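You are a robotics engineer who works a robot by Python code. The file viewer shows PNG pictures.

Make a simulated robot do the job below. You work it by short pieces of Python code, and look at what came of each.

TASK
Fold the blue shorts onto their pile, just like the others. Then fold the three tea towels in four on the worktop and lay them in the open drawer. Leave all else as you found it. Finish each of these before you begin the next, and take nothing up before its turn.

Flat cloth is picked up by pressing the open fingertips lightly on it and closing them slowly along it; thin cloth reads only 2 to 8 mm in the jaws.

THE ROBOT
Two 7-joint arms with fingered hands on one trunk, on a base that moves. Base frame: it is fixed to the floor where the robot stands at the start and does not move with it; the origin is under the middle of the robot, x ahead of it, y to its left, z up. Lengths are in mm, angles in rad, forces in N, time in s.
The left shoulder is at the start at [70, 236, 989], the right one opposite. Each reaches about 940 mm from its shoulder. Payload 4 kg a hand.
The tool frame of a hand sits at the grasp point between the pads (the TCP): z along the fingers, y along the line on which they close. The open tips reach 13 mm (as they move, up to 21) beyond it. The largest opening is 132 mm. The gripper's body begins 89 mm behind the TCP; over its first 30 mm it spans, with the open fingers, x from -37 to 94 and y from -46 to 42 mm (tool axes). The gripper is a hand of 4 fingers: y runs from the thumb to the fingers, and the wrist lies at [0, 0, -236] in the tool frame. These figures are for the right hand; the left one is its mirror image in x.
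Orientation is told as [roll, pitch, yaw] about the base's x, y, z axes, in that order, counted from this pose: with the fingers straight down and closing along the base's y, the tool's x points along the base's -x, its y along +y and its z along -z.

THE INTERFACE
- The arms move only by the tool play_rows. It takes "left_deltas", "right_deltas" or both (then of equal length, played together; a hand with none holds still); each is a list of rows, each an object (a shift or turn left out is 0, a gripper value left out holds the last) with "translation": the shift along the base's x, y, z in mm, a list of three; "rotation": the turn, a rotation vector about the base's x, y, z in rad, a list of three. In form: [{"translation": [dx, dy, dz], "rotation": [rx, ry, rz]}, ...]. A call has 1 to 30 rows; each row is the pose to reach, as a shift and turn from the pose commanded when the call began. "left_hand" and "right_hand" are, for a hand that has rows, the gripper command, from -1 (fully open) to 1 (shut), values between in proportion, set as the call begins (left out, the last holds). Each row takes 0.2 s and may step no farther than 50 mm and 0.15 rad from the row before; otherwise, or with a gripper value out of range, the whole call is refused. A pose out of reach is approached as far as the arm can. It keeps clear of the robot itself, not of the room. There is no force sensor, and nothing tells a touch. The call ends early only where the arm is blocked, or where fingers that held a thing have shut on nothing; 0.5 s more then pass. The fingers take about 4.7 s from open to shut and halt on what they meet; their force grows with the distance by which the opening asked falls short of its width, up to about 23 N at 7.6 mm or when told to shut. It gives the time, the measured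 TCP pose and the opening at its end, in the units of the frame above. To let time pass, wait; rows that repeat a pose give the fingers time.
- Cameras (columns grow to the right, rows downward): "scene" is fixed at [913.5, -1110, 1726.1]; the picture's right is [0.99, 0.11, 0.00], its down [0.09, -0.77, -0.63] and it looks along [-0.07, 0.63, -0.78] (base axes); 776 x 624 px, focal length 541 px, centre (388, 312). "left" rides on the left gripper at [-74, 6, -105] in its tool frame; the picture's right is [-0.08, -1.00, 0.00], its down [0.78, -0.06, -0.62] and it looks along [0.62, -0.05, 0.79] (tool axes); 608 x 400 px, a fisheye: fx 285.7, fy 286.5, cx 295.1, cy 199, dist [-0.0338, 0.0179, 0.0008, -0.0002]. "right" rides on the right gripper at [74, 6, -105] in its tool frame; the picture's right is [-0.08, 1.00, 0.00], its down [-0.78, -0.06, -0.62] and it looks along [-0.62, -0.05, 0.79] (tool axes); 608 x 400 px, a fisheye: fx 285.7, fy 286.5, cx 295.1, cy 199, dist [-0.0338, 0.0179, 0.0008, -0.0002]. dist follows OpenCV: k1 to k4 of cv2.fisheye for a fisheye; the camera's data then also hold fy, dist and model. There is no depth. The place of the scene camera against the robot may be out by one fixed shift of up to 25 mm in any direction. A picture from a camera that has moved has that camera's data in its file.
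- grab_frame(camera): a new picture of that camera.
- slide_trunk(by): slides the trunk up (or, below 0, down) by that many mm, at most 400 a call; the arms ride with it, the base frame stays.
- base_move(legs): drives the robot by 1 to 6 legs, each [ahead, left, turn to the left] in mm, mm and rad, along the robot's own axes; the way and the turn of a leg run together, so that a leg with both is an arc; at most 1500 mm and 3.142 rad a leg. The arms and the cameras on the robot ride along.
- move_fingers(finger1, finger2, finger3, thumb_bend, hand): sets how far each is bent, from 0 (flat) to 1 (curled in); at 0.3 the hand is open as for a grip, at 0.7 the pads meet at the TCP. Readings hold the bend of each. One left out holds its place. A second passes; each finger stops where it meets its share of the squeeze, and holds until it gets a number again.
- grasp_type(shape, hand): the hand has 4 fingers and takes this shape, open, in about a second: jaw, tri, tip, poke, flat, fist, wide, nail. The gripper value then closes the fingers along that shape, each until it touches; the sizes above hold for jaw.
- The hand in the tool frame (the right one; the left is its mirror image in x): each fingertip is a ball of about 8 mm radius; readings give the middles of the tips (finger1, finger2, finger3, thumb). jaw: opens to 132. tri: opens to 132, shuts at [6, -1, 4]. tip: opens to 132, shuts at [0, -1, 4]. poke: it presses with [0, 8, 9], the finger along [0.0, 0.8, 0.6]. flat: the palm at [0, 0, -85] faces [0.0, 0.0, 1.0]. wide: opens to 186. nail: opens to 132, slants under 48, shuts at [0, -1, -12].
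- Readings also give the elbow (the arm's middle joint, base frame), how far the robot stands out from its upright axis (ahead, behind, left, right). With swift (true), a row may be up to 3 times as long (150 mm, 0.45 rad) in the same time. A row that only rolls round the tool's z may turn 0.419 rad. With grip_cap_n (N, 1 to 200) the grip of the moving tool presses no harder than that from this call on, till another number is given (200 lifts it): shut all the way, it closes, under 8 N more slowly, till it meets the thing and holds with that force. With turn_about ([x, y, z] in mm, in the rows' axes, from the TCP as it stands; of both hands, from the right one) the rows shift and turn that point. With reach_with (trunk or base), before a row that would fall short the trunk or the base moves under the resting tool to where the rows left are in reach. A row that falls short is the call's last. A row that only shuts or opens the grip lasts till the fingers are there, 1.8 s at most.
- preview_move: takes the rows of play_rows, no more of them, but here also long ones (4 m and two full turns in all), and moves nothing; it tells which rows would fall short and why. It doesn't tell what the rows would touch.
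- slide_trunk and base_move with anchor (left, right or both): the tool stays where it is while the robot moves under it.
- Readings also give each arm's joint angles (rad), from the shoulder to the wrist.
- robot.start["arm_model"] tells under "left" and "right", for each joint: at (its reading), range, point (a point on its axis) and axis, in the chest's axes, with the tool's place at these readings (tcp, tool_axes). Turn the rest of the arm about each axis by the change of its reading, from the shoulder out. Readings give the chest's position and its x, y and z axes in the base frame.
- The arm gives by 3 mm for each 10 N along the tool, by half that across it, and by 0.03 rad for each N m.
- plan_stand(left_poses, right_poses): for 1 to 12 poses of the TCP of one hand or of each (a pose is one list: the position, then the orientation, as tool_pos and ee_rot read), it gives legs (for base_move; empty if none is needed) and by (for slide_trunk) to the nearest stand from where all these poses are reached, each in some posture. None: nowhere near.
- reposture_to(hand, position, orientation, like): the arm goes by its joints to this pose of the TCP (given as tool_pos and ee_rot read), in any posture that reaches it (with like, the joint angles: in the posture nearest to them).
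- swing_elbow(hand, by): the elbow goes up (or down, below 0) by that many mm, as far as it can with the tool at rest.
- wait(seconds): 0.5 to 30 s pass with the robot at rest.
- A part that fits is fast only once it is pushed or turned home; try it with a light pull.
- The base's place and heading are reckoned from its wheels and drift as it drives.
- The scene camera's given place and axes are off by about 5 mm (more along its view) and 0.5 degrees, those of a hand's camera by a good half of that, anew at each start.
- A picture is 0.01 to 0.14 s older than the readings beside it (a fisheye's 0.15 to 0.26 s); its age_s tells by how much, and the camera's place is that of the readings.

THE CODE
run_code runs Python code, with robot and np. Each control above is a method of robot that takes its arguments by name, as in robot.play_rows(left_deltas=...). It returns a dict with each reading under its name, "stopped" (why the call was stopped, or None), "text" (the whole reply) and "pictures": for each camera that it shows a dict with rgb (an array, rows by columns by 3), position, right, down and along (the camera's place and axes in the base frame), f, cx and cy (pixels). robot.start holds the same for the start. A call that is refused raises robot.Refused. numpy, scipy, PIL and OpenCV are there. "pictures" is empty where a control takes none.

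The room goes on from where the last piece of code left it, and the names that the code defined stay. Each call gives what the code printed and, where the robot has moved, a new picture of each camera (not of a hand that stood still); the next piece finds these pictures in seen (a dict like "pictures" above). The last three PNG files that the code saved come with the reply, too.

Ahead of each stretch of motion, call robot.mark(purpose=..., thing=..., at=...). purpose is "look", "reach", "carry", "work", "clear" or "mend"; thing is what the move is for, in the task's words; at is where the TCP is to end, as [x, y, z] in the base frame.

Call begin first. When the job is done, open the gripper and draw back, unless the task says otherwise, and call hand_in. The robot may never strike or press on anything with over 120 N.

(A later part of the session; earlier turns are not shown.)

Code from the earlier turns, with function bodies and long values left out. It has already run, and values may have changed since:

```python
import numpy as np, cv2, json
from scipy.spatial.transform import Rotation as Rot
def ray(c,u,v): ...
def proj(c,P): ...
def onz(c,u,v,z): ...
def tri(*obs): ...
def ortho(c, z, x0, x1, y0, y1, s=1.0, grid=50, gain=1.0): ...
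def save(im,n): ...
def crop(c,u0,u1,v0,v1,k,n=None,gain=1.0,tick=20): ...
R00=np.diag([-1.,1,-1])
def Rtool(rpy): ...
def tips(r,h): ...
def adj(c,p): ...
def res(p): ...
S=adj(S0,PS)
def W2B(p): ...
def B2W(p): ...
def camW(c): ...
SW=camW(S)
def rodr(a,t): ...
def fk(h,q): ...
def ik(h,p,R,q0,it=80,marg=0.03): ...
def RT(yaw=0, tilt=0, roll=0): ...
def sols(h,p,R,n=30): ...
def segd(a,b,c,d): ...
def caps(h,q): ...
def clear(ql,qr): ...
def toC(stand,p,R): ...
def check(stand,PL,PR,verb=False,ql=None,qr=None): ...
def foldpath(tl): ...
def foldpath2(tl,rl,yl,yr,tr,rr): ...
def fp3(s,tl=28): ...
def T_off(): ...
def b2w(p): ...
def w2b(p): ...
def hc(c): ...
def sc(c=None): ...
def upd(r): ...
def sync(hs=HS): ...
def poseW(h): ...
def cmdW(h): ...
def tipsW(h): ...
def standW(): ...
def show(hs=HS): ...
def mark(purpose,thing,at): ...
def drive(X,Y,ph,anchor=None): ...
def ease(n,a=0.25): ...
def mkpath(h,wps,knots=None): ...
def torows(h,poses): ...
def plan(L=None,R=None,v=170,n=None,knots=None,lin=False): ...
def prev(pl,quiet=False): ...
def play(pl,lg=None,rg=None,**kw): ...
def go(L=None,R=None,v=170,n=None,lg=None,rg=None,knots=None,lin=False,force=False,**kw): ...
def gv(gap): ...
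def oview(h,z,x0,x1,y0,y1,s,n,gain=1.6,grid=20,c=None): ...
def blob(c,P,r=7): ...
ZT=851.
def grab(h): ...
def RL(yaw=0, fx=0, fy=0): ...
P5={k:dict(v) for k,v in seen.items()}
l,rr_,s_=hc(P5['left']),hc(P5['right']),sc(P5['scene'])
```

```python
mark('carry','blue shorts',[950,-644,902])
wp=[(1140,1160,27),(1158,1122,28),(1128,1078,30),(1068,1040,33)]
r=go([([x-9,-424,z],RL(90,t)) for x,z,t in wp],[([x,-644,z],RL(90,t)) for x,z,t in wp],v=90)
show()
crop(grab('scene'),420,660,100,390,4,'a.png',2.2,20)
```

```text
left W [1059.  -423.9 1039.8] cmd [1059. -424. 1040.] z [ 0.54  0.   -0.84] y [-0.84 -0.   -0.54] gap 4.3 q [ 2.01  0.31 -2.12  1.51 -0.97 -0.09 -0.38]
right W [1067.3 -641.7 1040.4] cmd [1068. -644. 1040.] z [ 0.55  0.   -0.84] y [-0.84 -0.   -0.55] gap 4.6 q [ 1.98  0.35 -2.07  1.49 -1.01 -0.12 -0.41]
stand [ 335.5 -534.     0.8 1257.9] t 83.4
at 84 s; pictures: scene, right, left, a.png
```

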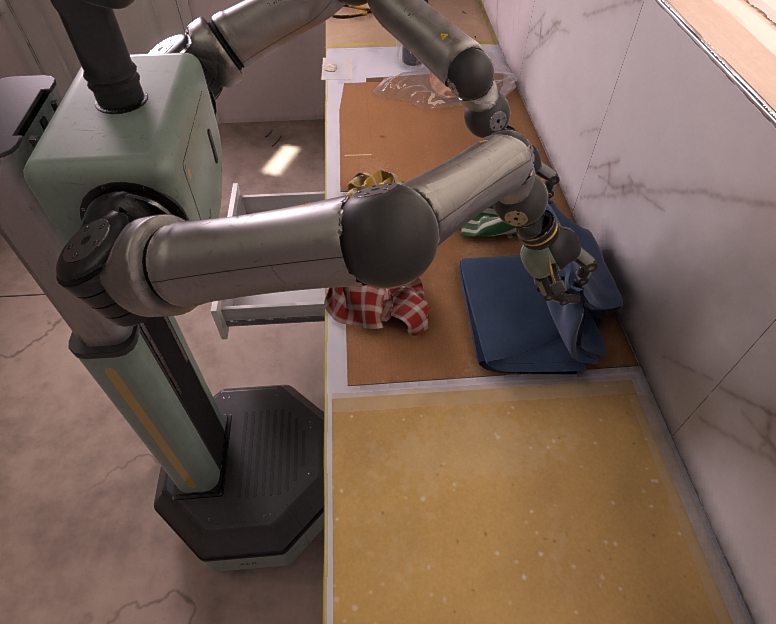

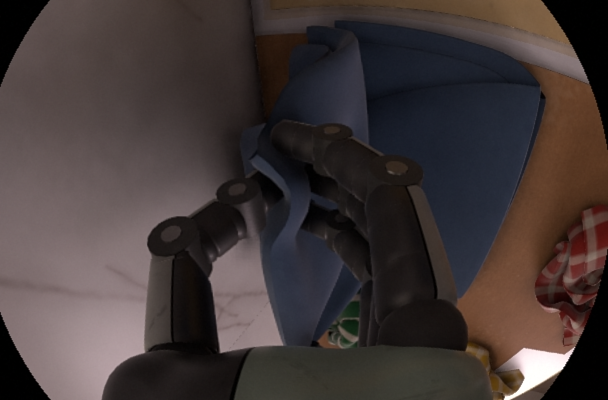

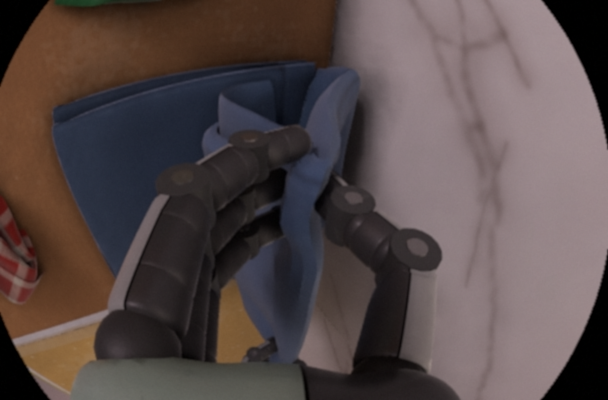

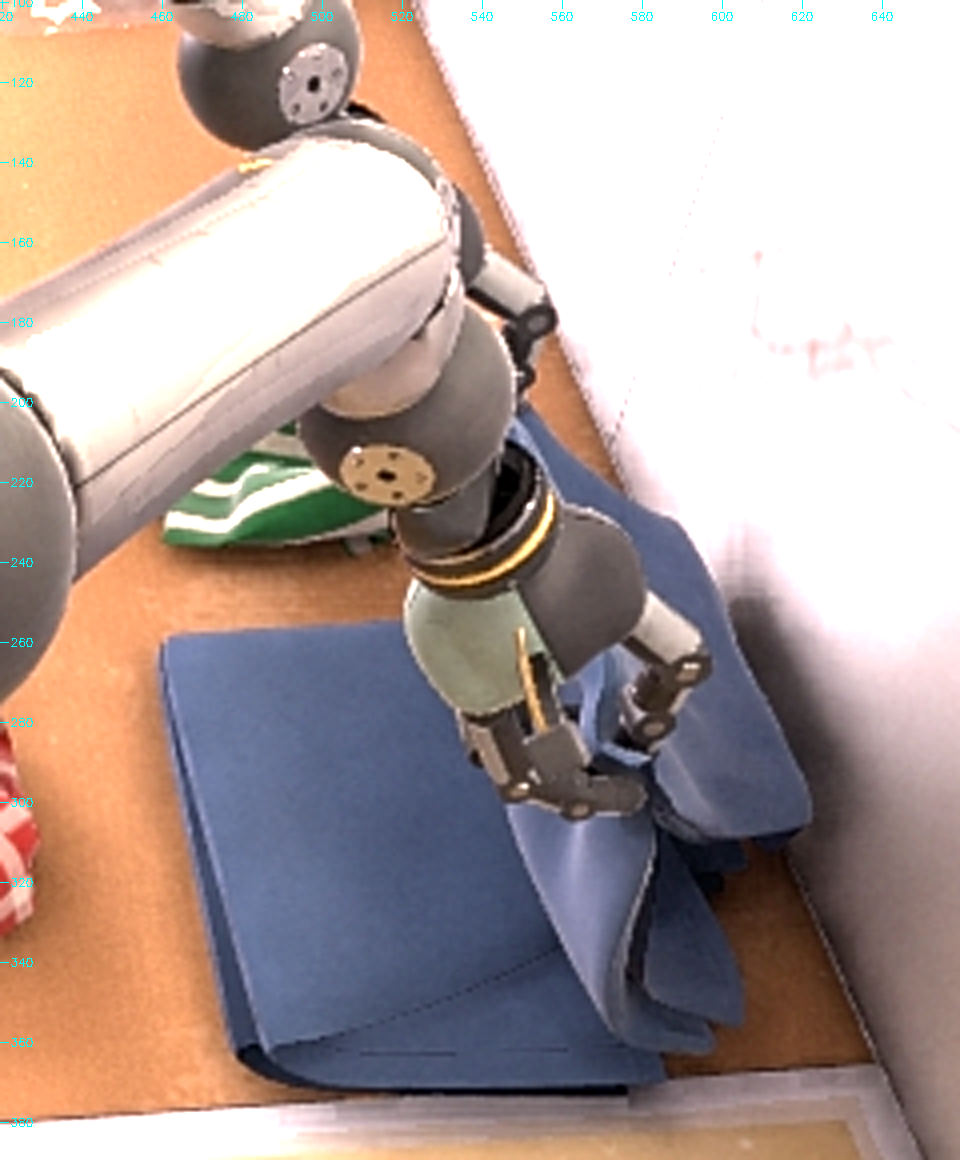

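```python
wp=[(1003,998,36),(963,950,39),(948,910,42)]
r=go([([x-9,-424,z],RL(90,t)) for x,z,t in wp],[([x,-644,z],RL(90,t)) for x,z,t in wp],v=90)
show()
crop(grab('scene'),420,660,200,400,5,'a.png',2.2,20)
oview('left',895,850,1240,-760,-300,2.5,'b.png',1.8,grid=50,c=grab('left'))
oview('right',890,850,1240,-760,-300,2.5,'c.png',2,grid=50,c=grab('right'))
```

```text
left W [ 938.3 -423.1  910.9] cmd [ 939. -424.  910.] z [ 0.67 -0.   -0.74] y [-0.74  0.   -0.67] gap 4.3 q [ 1.81  0.39 -2.19  1.98 -0.93 -0.73 -0.1 ]
right W [ 947.6 -641.8  910.9] cmd [ 948. -644.  910.] z [ 0.67  0.   -0.74] y [-0.74 -0.   -0.67] gap 4.6 q [ 1.8   0.42 -2.2   1.97 -0.93 -0.73 -0.1 ]
stand [ 335.5 -534.     0.8 1258.2] t 88.2
at 89 s; pictures: scene, right, left, a.png, b.png, c.png
```

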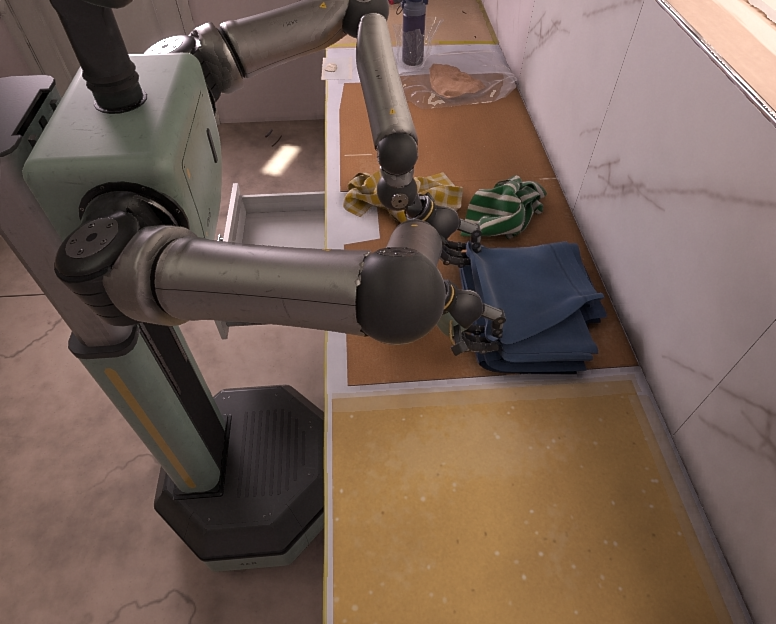

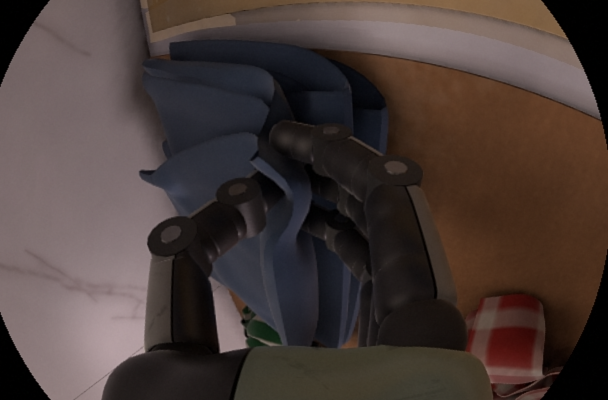

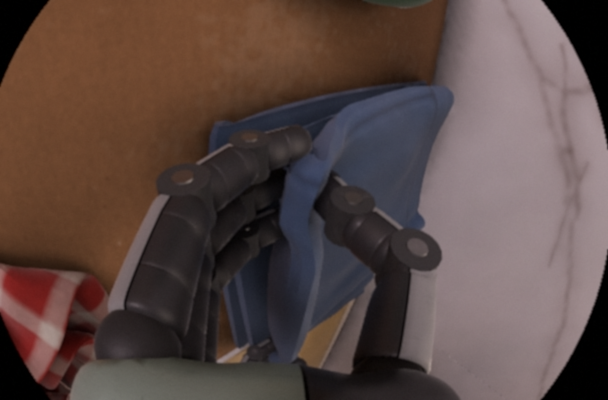

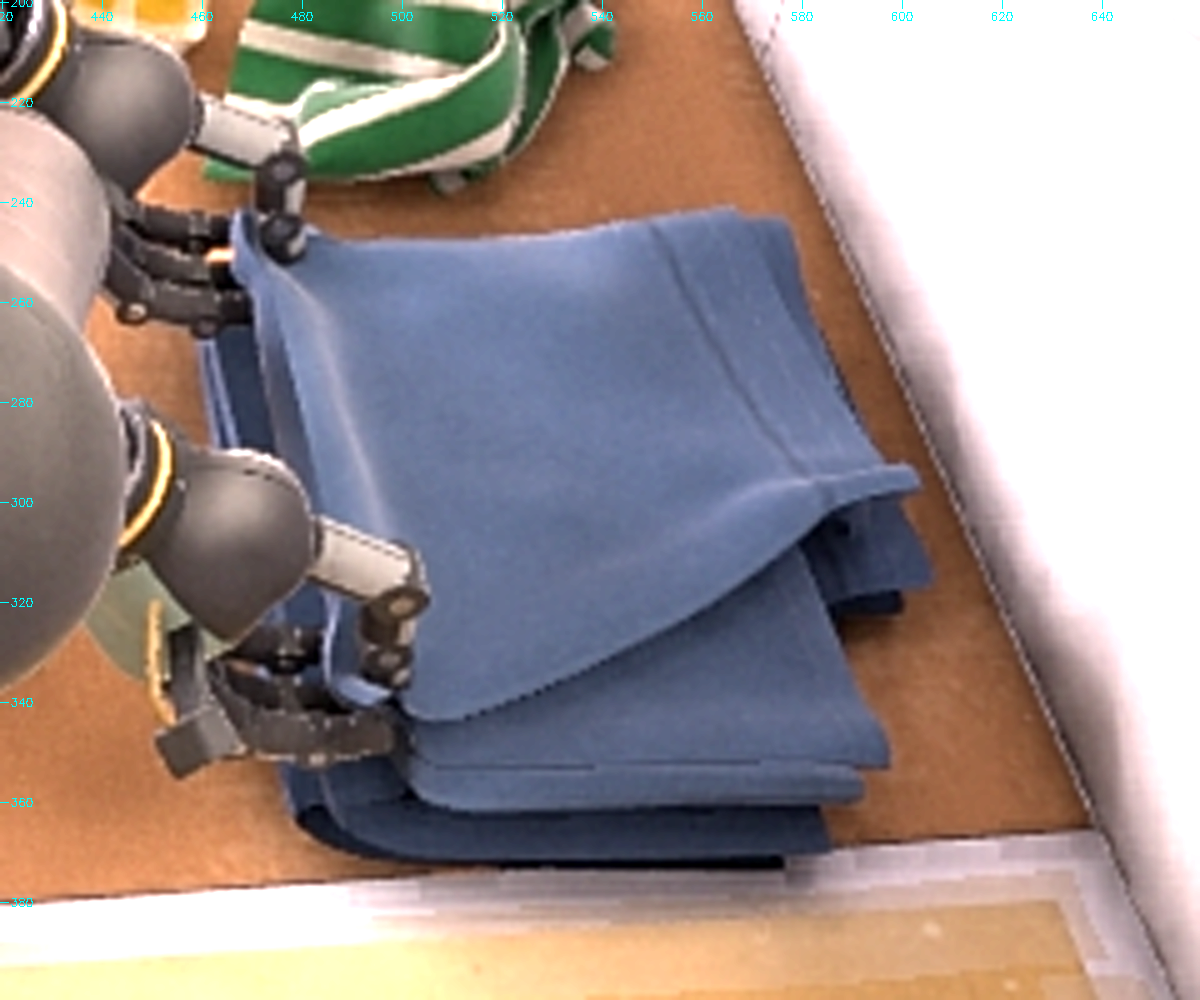

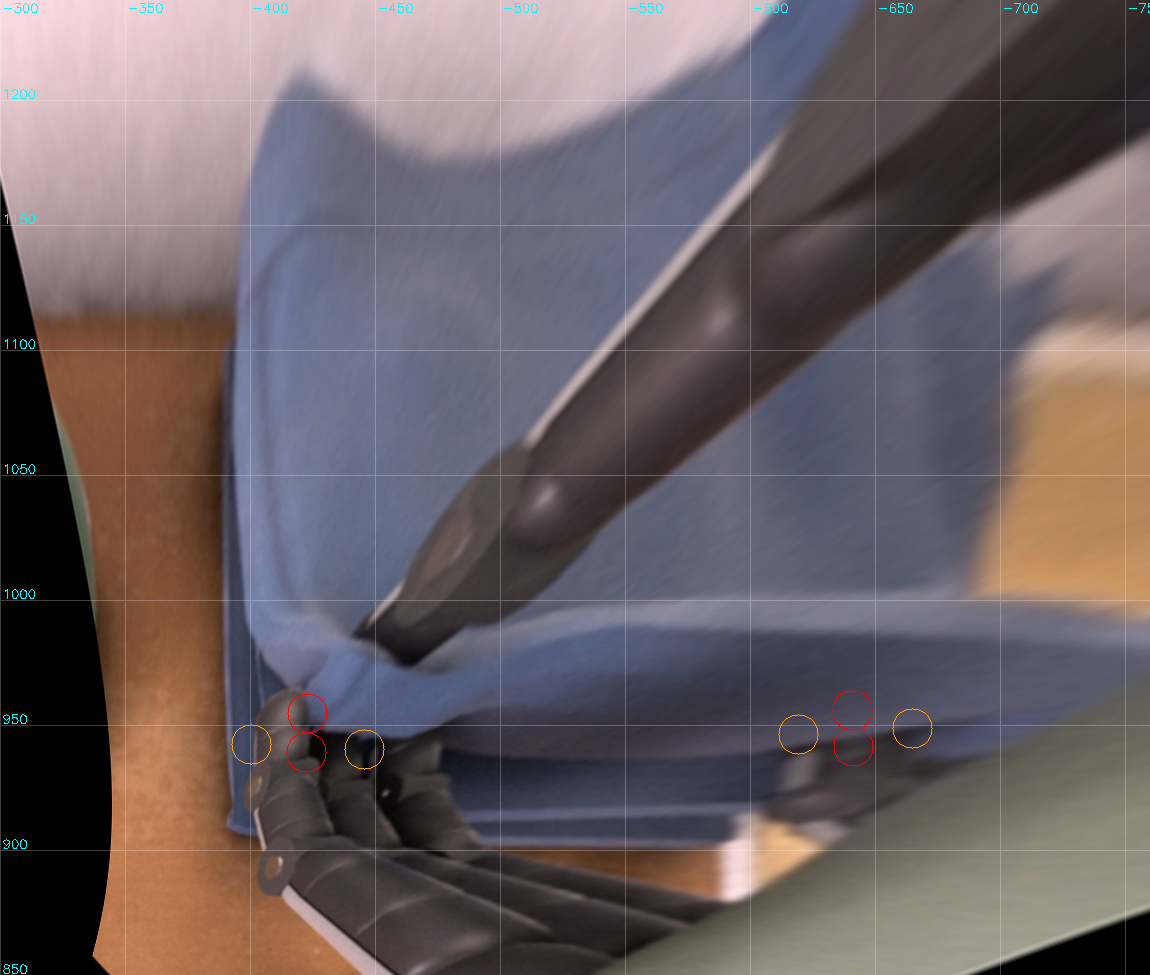

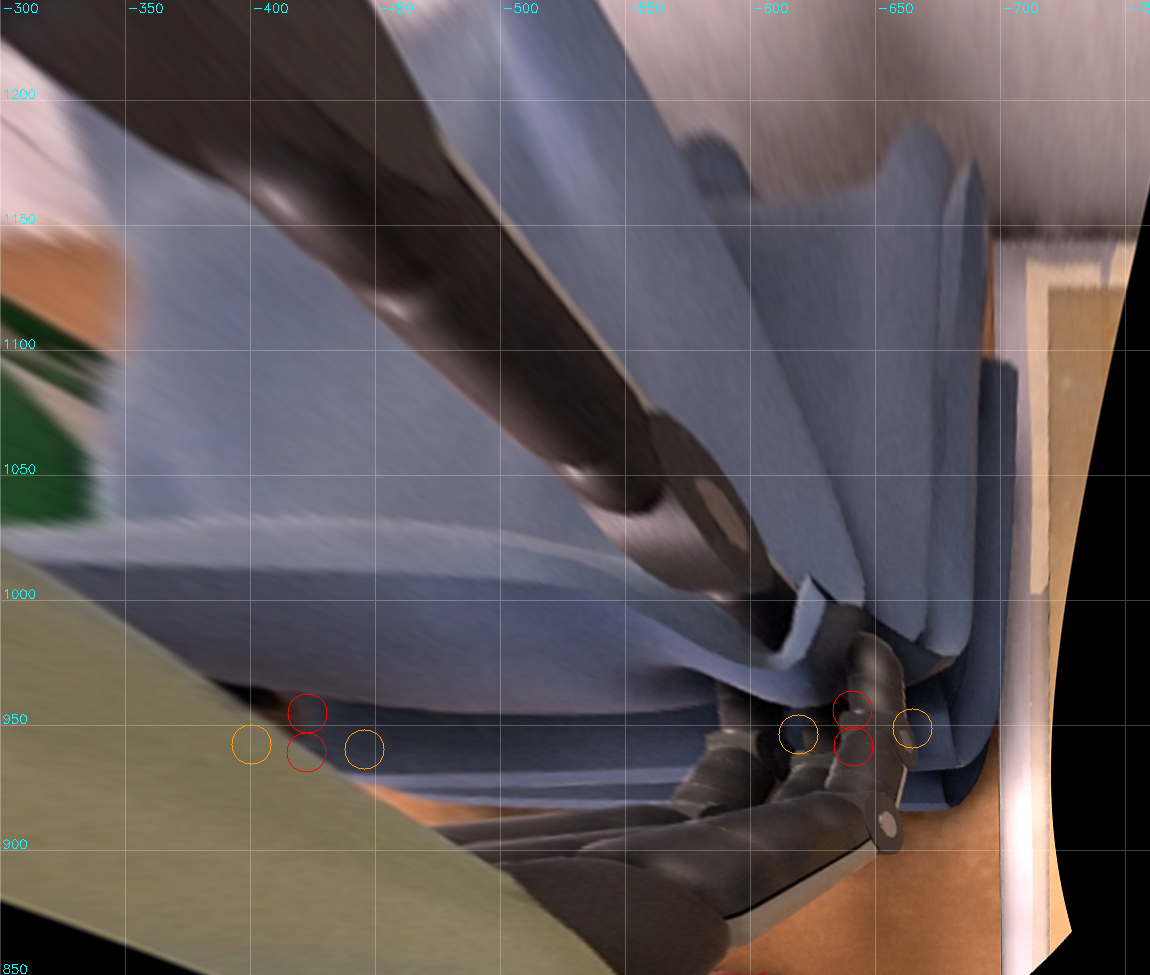

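```python
mark('clear','blue shorts',[900,-644,1010])
r=go([[938,-424,909]],[[947,-644,909]],n=4,lg=gv(30),rg=gv(30))
wp=[(930,914,40),(912,940,32),(905,1010,15)]
r=go([([x-7,-424,z],RL(90,t)) for x,z,t in wp],[([x,-644,z],RL(90,t)) for x,z,t in wp],v=110,lg=gv(40),rg=gv(40))
show()
crop(grab('scene'),420,660,200,400,5,'a.png',2.2,20)
oview('left',900,850,1240,-760,-300,2.5,'b.png',1.8,grid=50,c=grab('left'))
oview('right',895,850,1240,-760,-300,2.5,'c.png',2,grid=50,c=grab('right'))
```

```text
left W [ 897.  -422.8 1010.5] cmd [ 898. -424. 1010.] z [ 0.26  0.   -0.97] y [-0.97  0.   -0.26] gap 39.2 q [ 2.03  0.44 -1.99  1.88 -1.2   0.07 -0.17]
right W [ 904.3 -642.9 1011. ] cmd [ 905. -644. 1010.] z [ 0.26  0.   -0.97] y [-0.97 -0.   -0.26] gap 39.2 q [ 2.02  0.46 -1.99  1.87 -1.2   0.06 -0.17]
stand [ 335.5 -534.     0.8 1258. ] t 92.8
at 93 s; pictures: scene, right, left, a.png, b.png, c.png
```

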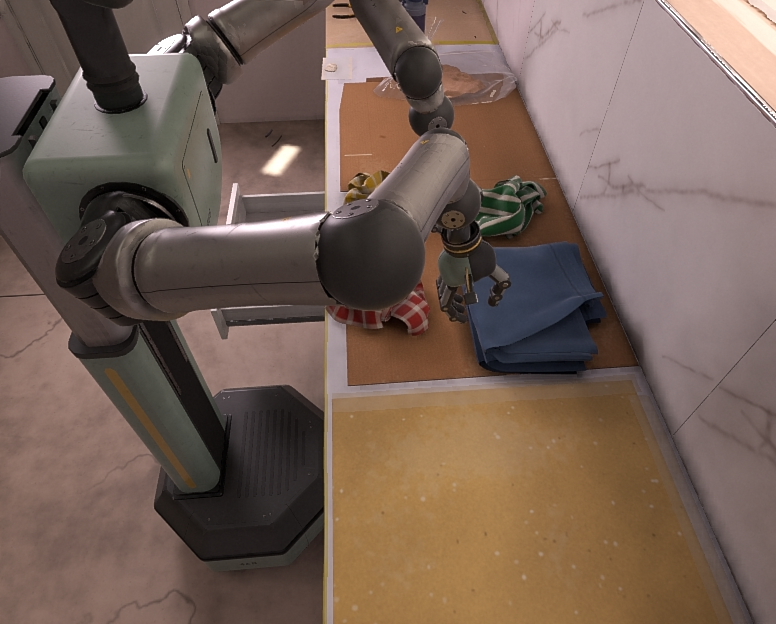

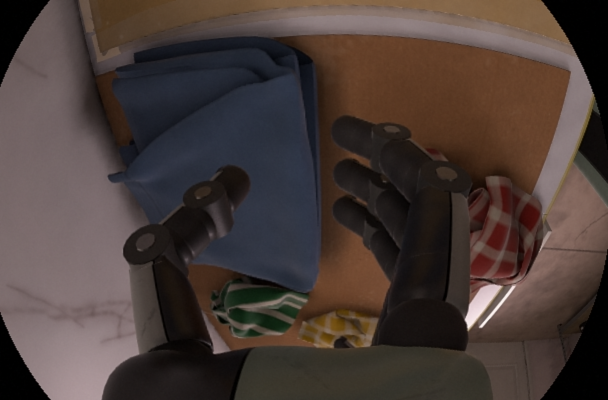

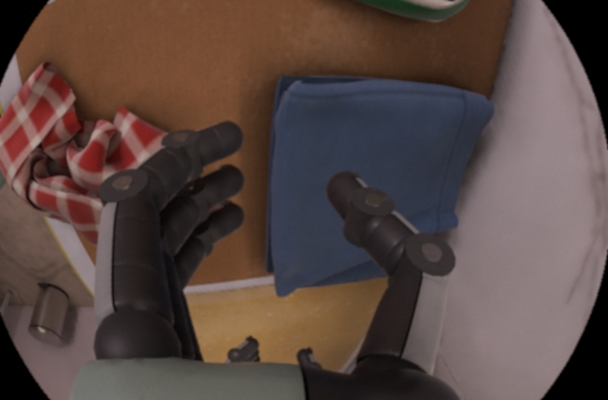

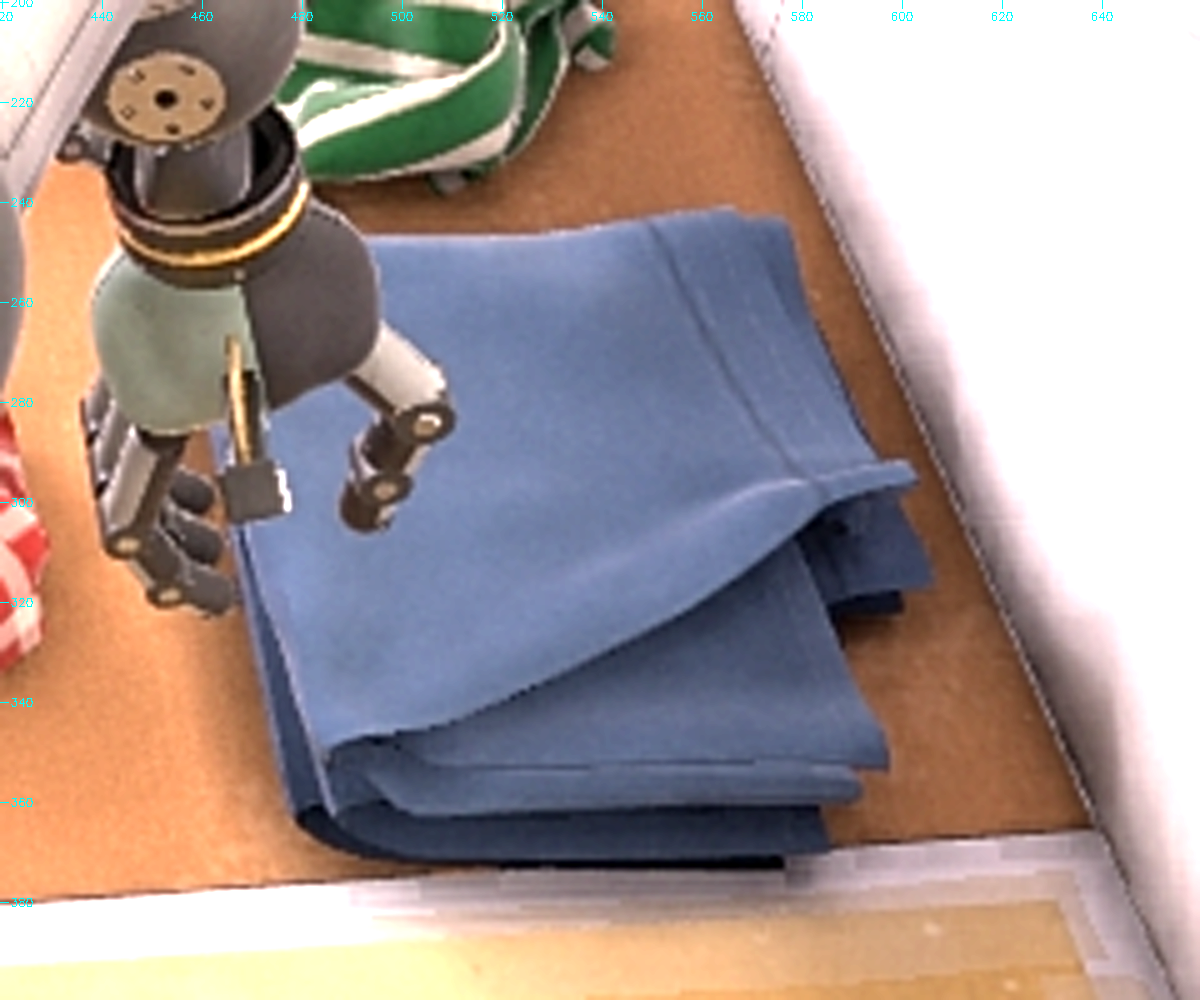

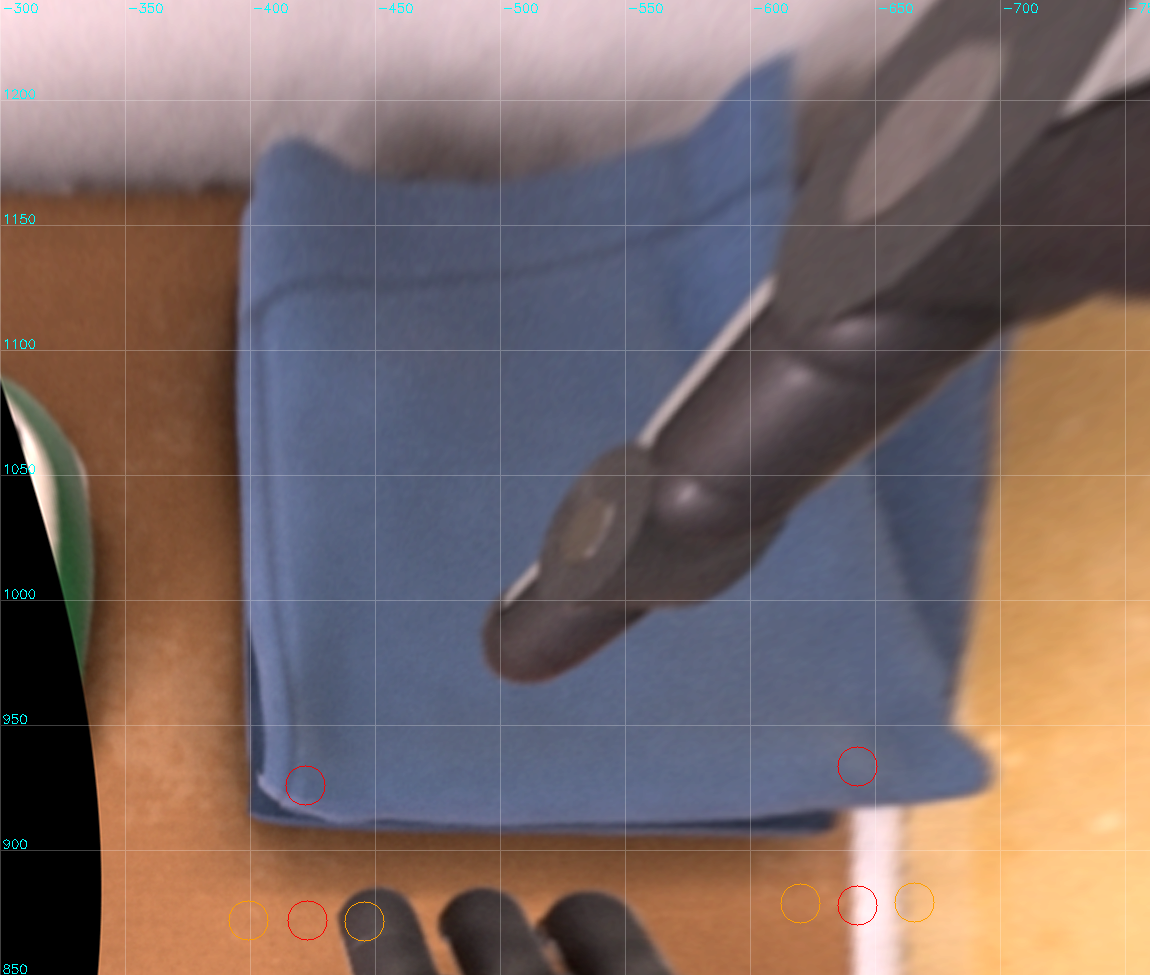

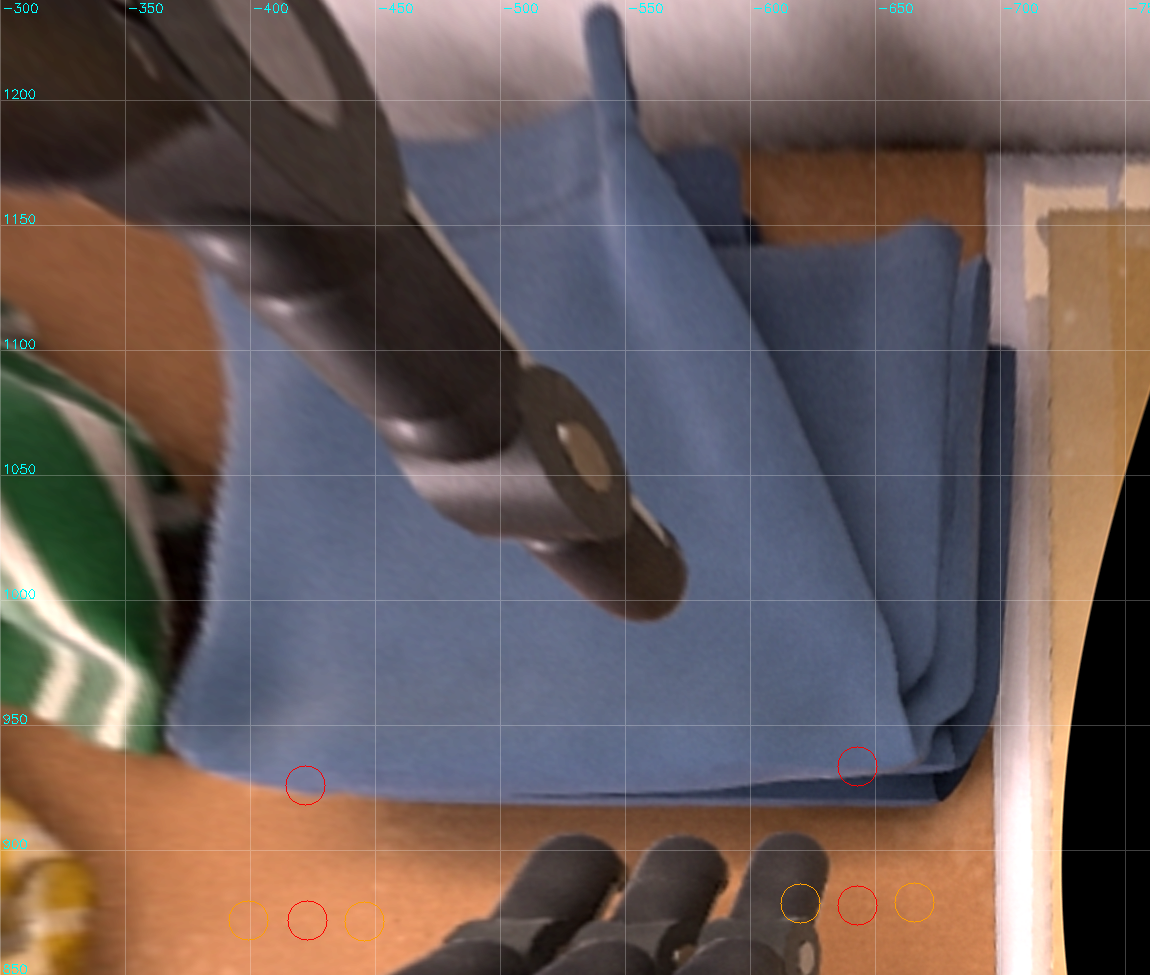

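```python
P6={k:dict(v) for k,v in seen.items()}
l,rr_,s_=hc(P6['left']),hc(P6['right']),sc(P6['scene'])
print('tip',tri((l,457,226),(rr_,108.5,177)),tri((rr_,108.5,177),(s_,602,294)))
print('waist centre top',tri((l,490,101),(s_,566,242)))
print('fold right',tri((l,281,296),(rr_,296,69)),tri((rr_,296,69),(s_,485,349)))
crop(P6['right'],90,200,110,230,10,'a.png',2.6,10)
crop(P6['scene'],560,620,270,335,16,'b.png',2.6,10)
crop(P6['left'],400,510,160,260,10,'c.png',2.2,10)
```

```text
tip (array([1167.3, -574.9,  933.1]), [2.1, 2.1]) (array([1172.2, -572.4,  933.2]), [0.9, 0.9])
waist centre top (array([1155.1, -399.4,  910.5]), [0.6, 0.6])
fold right (array([ 926.2, -673.9,  913.6]), [1.7, 1.7]) (array([ 924.8, -675.2,  919.6]), [1.4, 1.4])
at 93 s; pictures: a.png, b.png, c.png
```

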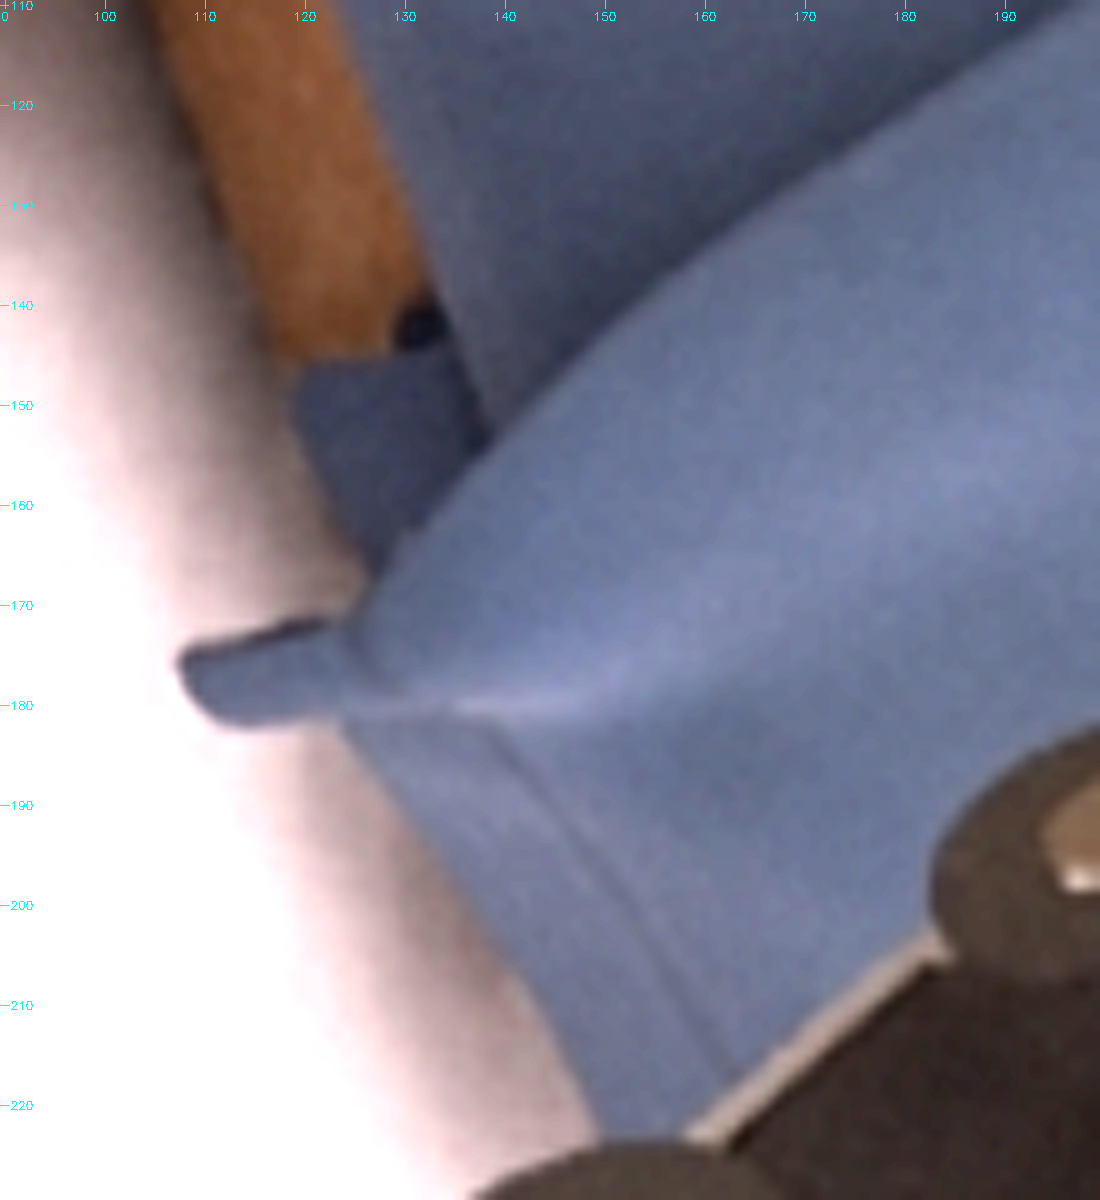

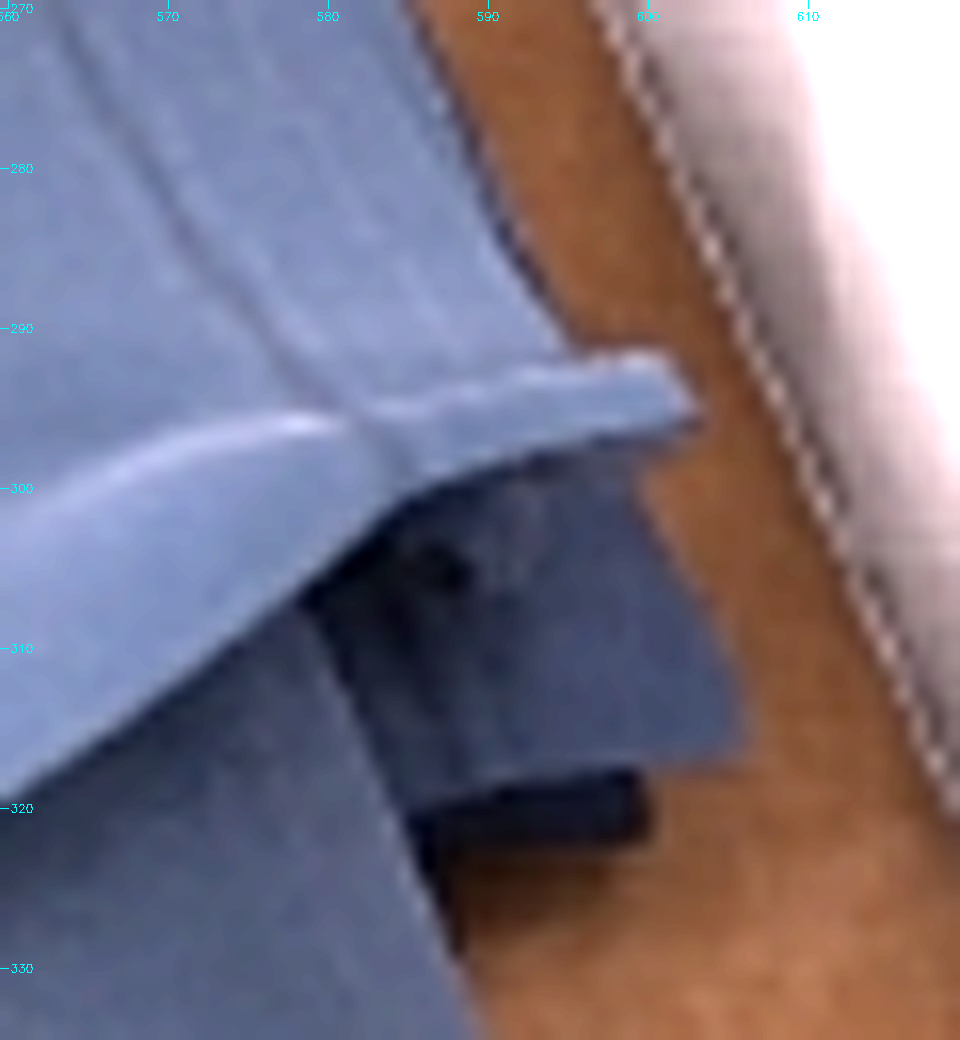

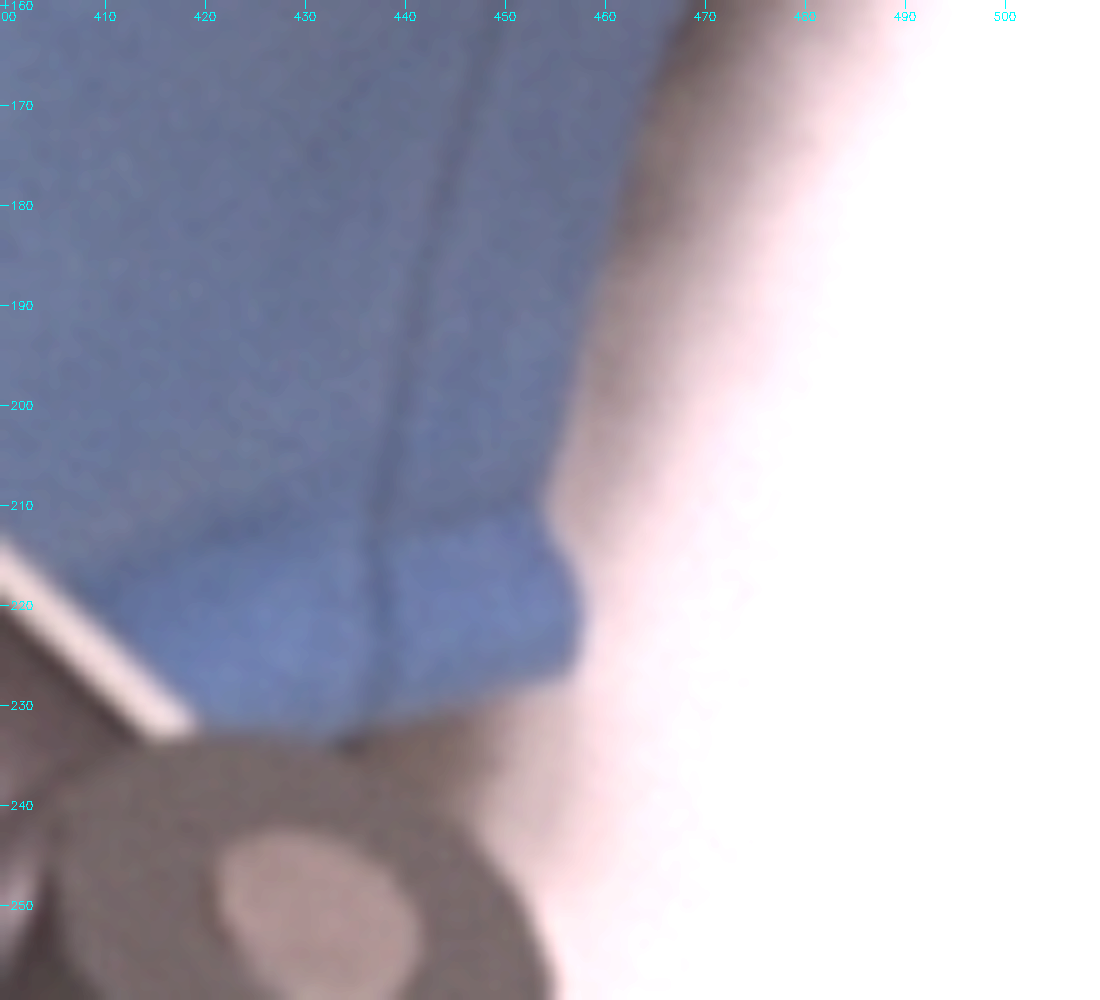

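```python
mark('mend','blue shorts',[1148,-572,928])
upd(robot.grasp_type(shape='tip',hand='right'))
r=go(R=[([1060,-600,1005],RL(35,24)),([1135,-574,965],RL(0,30))],rg=gv(36),v=150)
show(['right'])
c=grab('right');crop(c,170,430,80,300,5,'a.png',2.6,10)
print(proj(hc(c),np.array([[1168,-573,933],[1130,-570,925]])).round())
```

```text
right W [1134.6 -573.   964.7] cmd [1135. -574.  965.] z [ 0.5   0.   -0.87] y [-0.  1. -0.] gap 36.5 q [ 1.65  0.05 -1.86  0.84 -1.06 -0.14  0.83]
stand [ 335.5 -534.     0.8 1258.7] t 98.9
[[298. 159.]
 [299. 108.]]
at 99 s; pictures: scene, right, a.png
```

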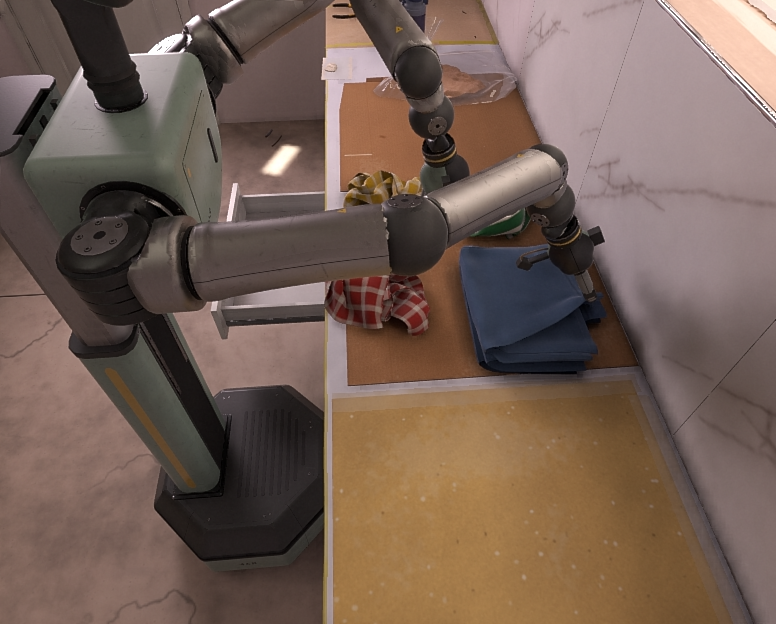

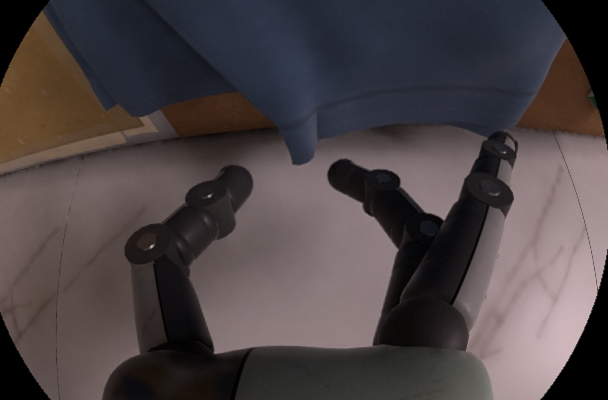

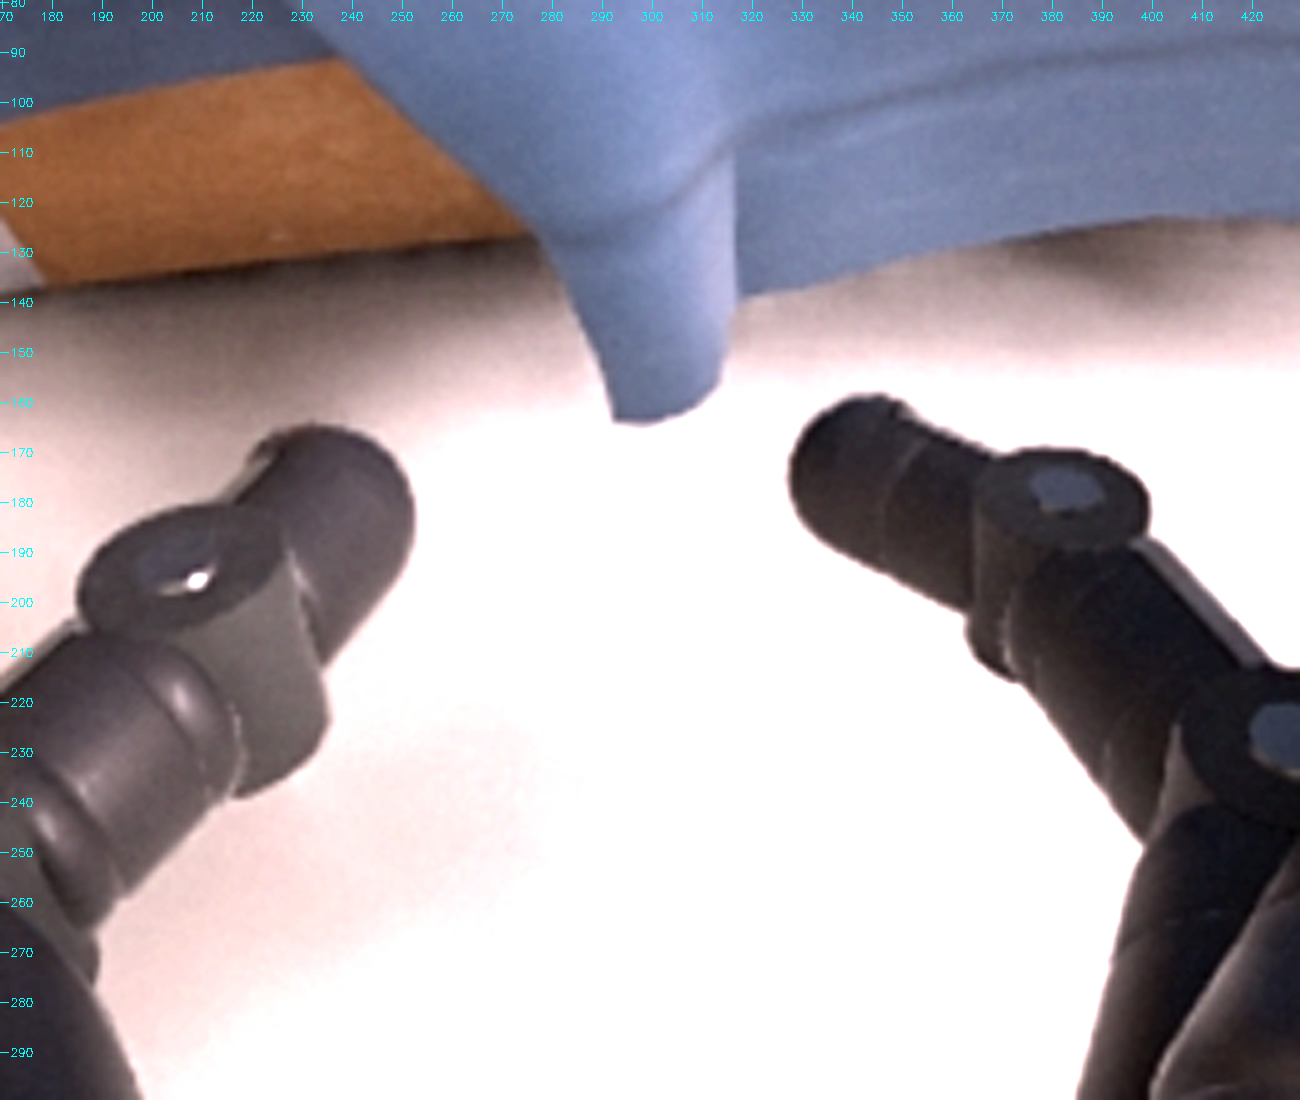

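```python
r=go(R=[[1152,-571,932]],n=4)
r=go(R=[[1152,-571,932]],n=5,rg=1);show(['right'])
r=go(R=[([1152,-588,930],RL(0,30,8)),([1152,-600,917],RL(0,30,14))],v=50);show(['right'])
crop(grab('right'),170,430,60,280,5,'a.png',2.6,10)
crop(grab('scene'),420,660,200,400,5,'b.png',2.2,20)
```

```text
right W [1152.3 -570.4  932.3] cmd [1152. -571.  932.] z [ 0.5   0.   -0.87] y [-0.  1. -0.] gap 0.0 q [ 1.58 -0.04 -1.9   0.63 -0.99 -0.09  0.74]
stand [ 335.5 -534.     0.8 1258.7] t 103.3
right W [1151.6 -599.6  917.3] cmd [1152. -600.  917.] z [ 0.5   0.21 -0.84] y [-0.    0.97  0.24] gap 0.0 q [ 1.55  0.23 -1.83  0.89 -0.8  -0.04  0.79]
stand [ 335.5 -534.     0.8 1258.1] t 105.7
at 106 s; pictures: scene, right, a.png, b.png
```

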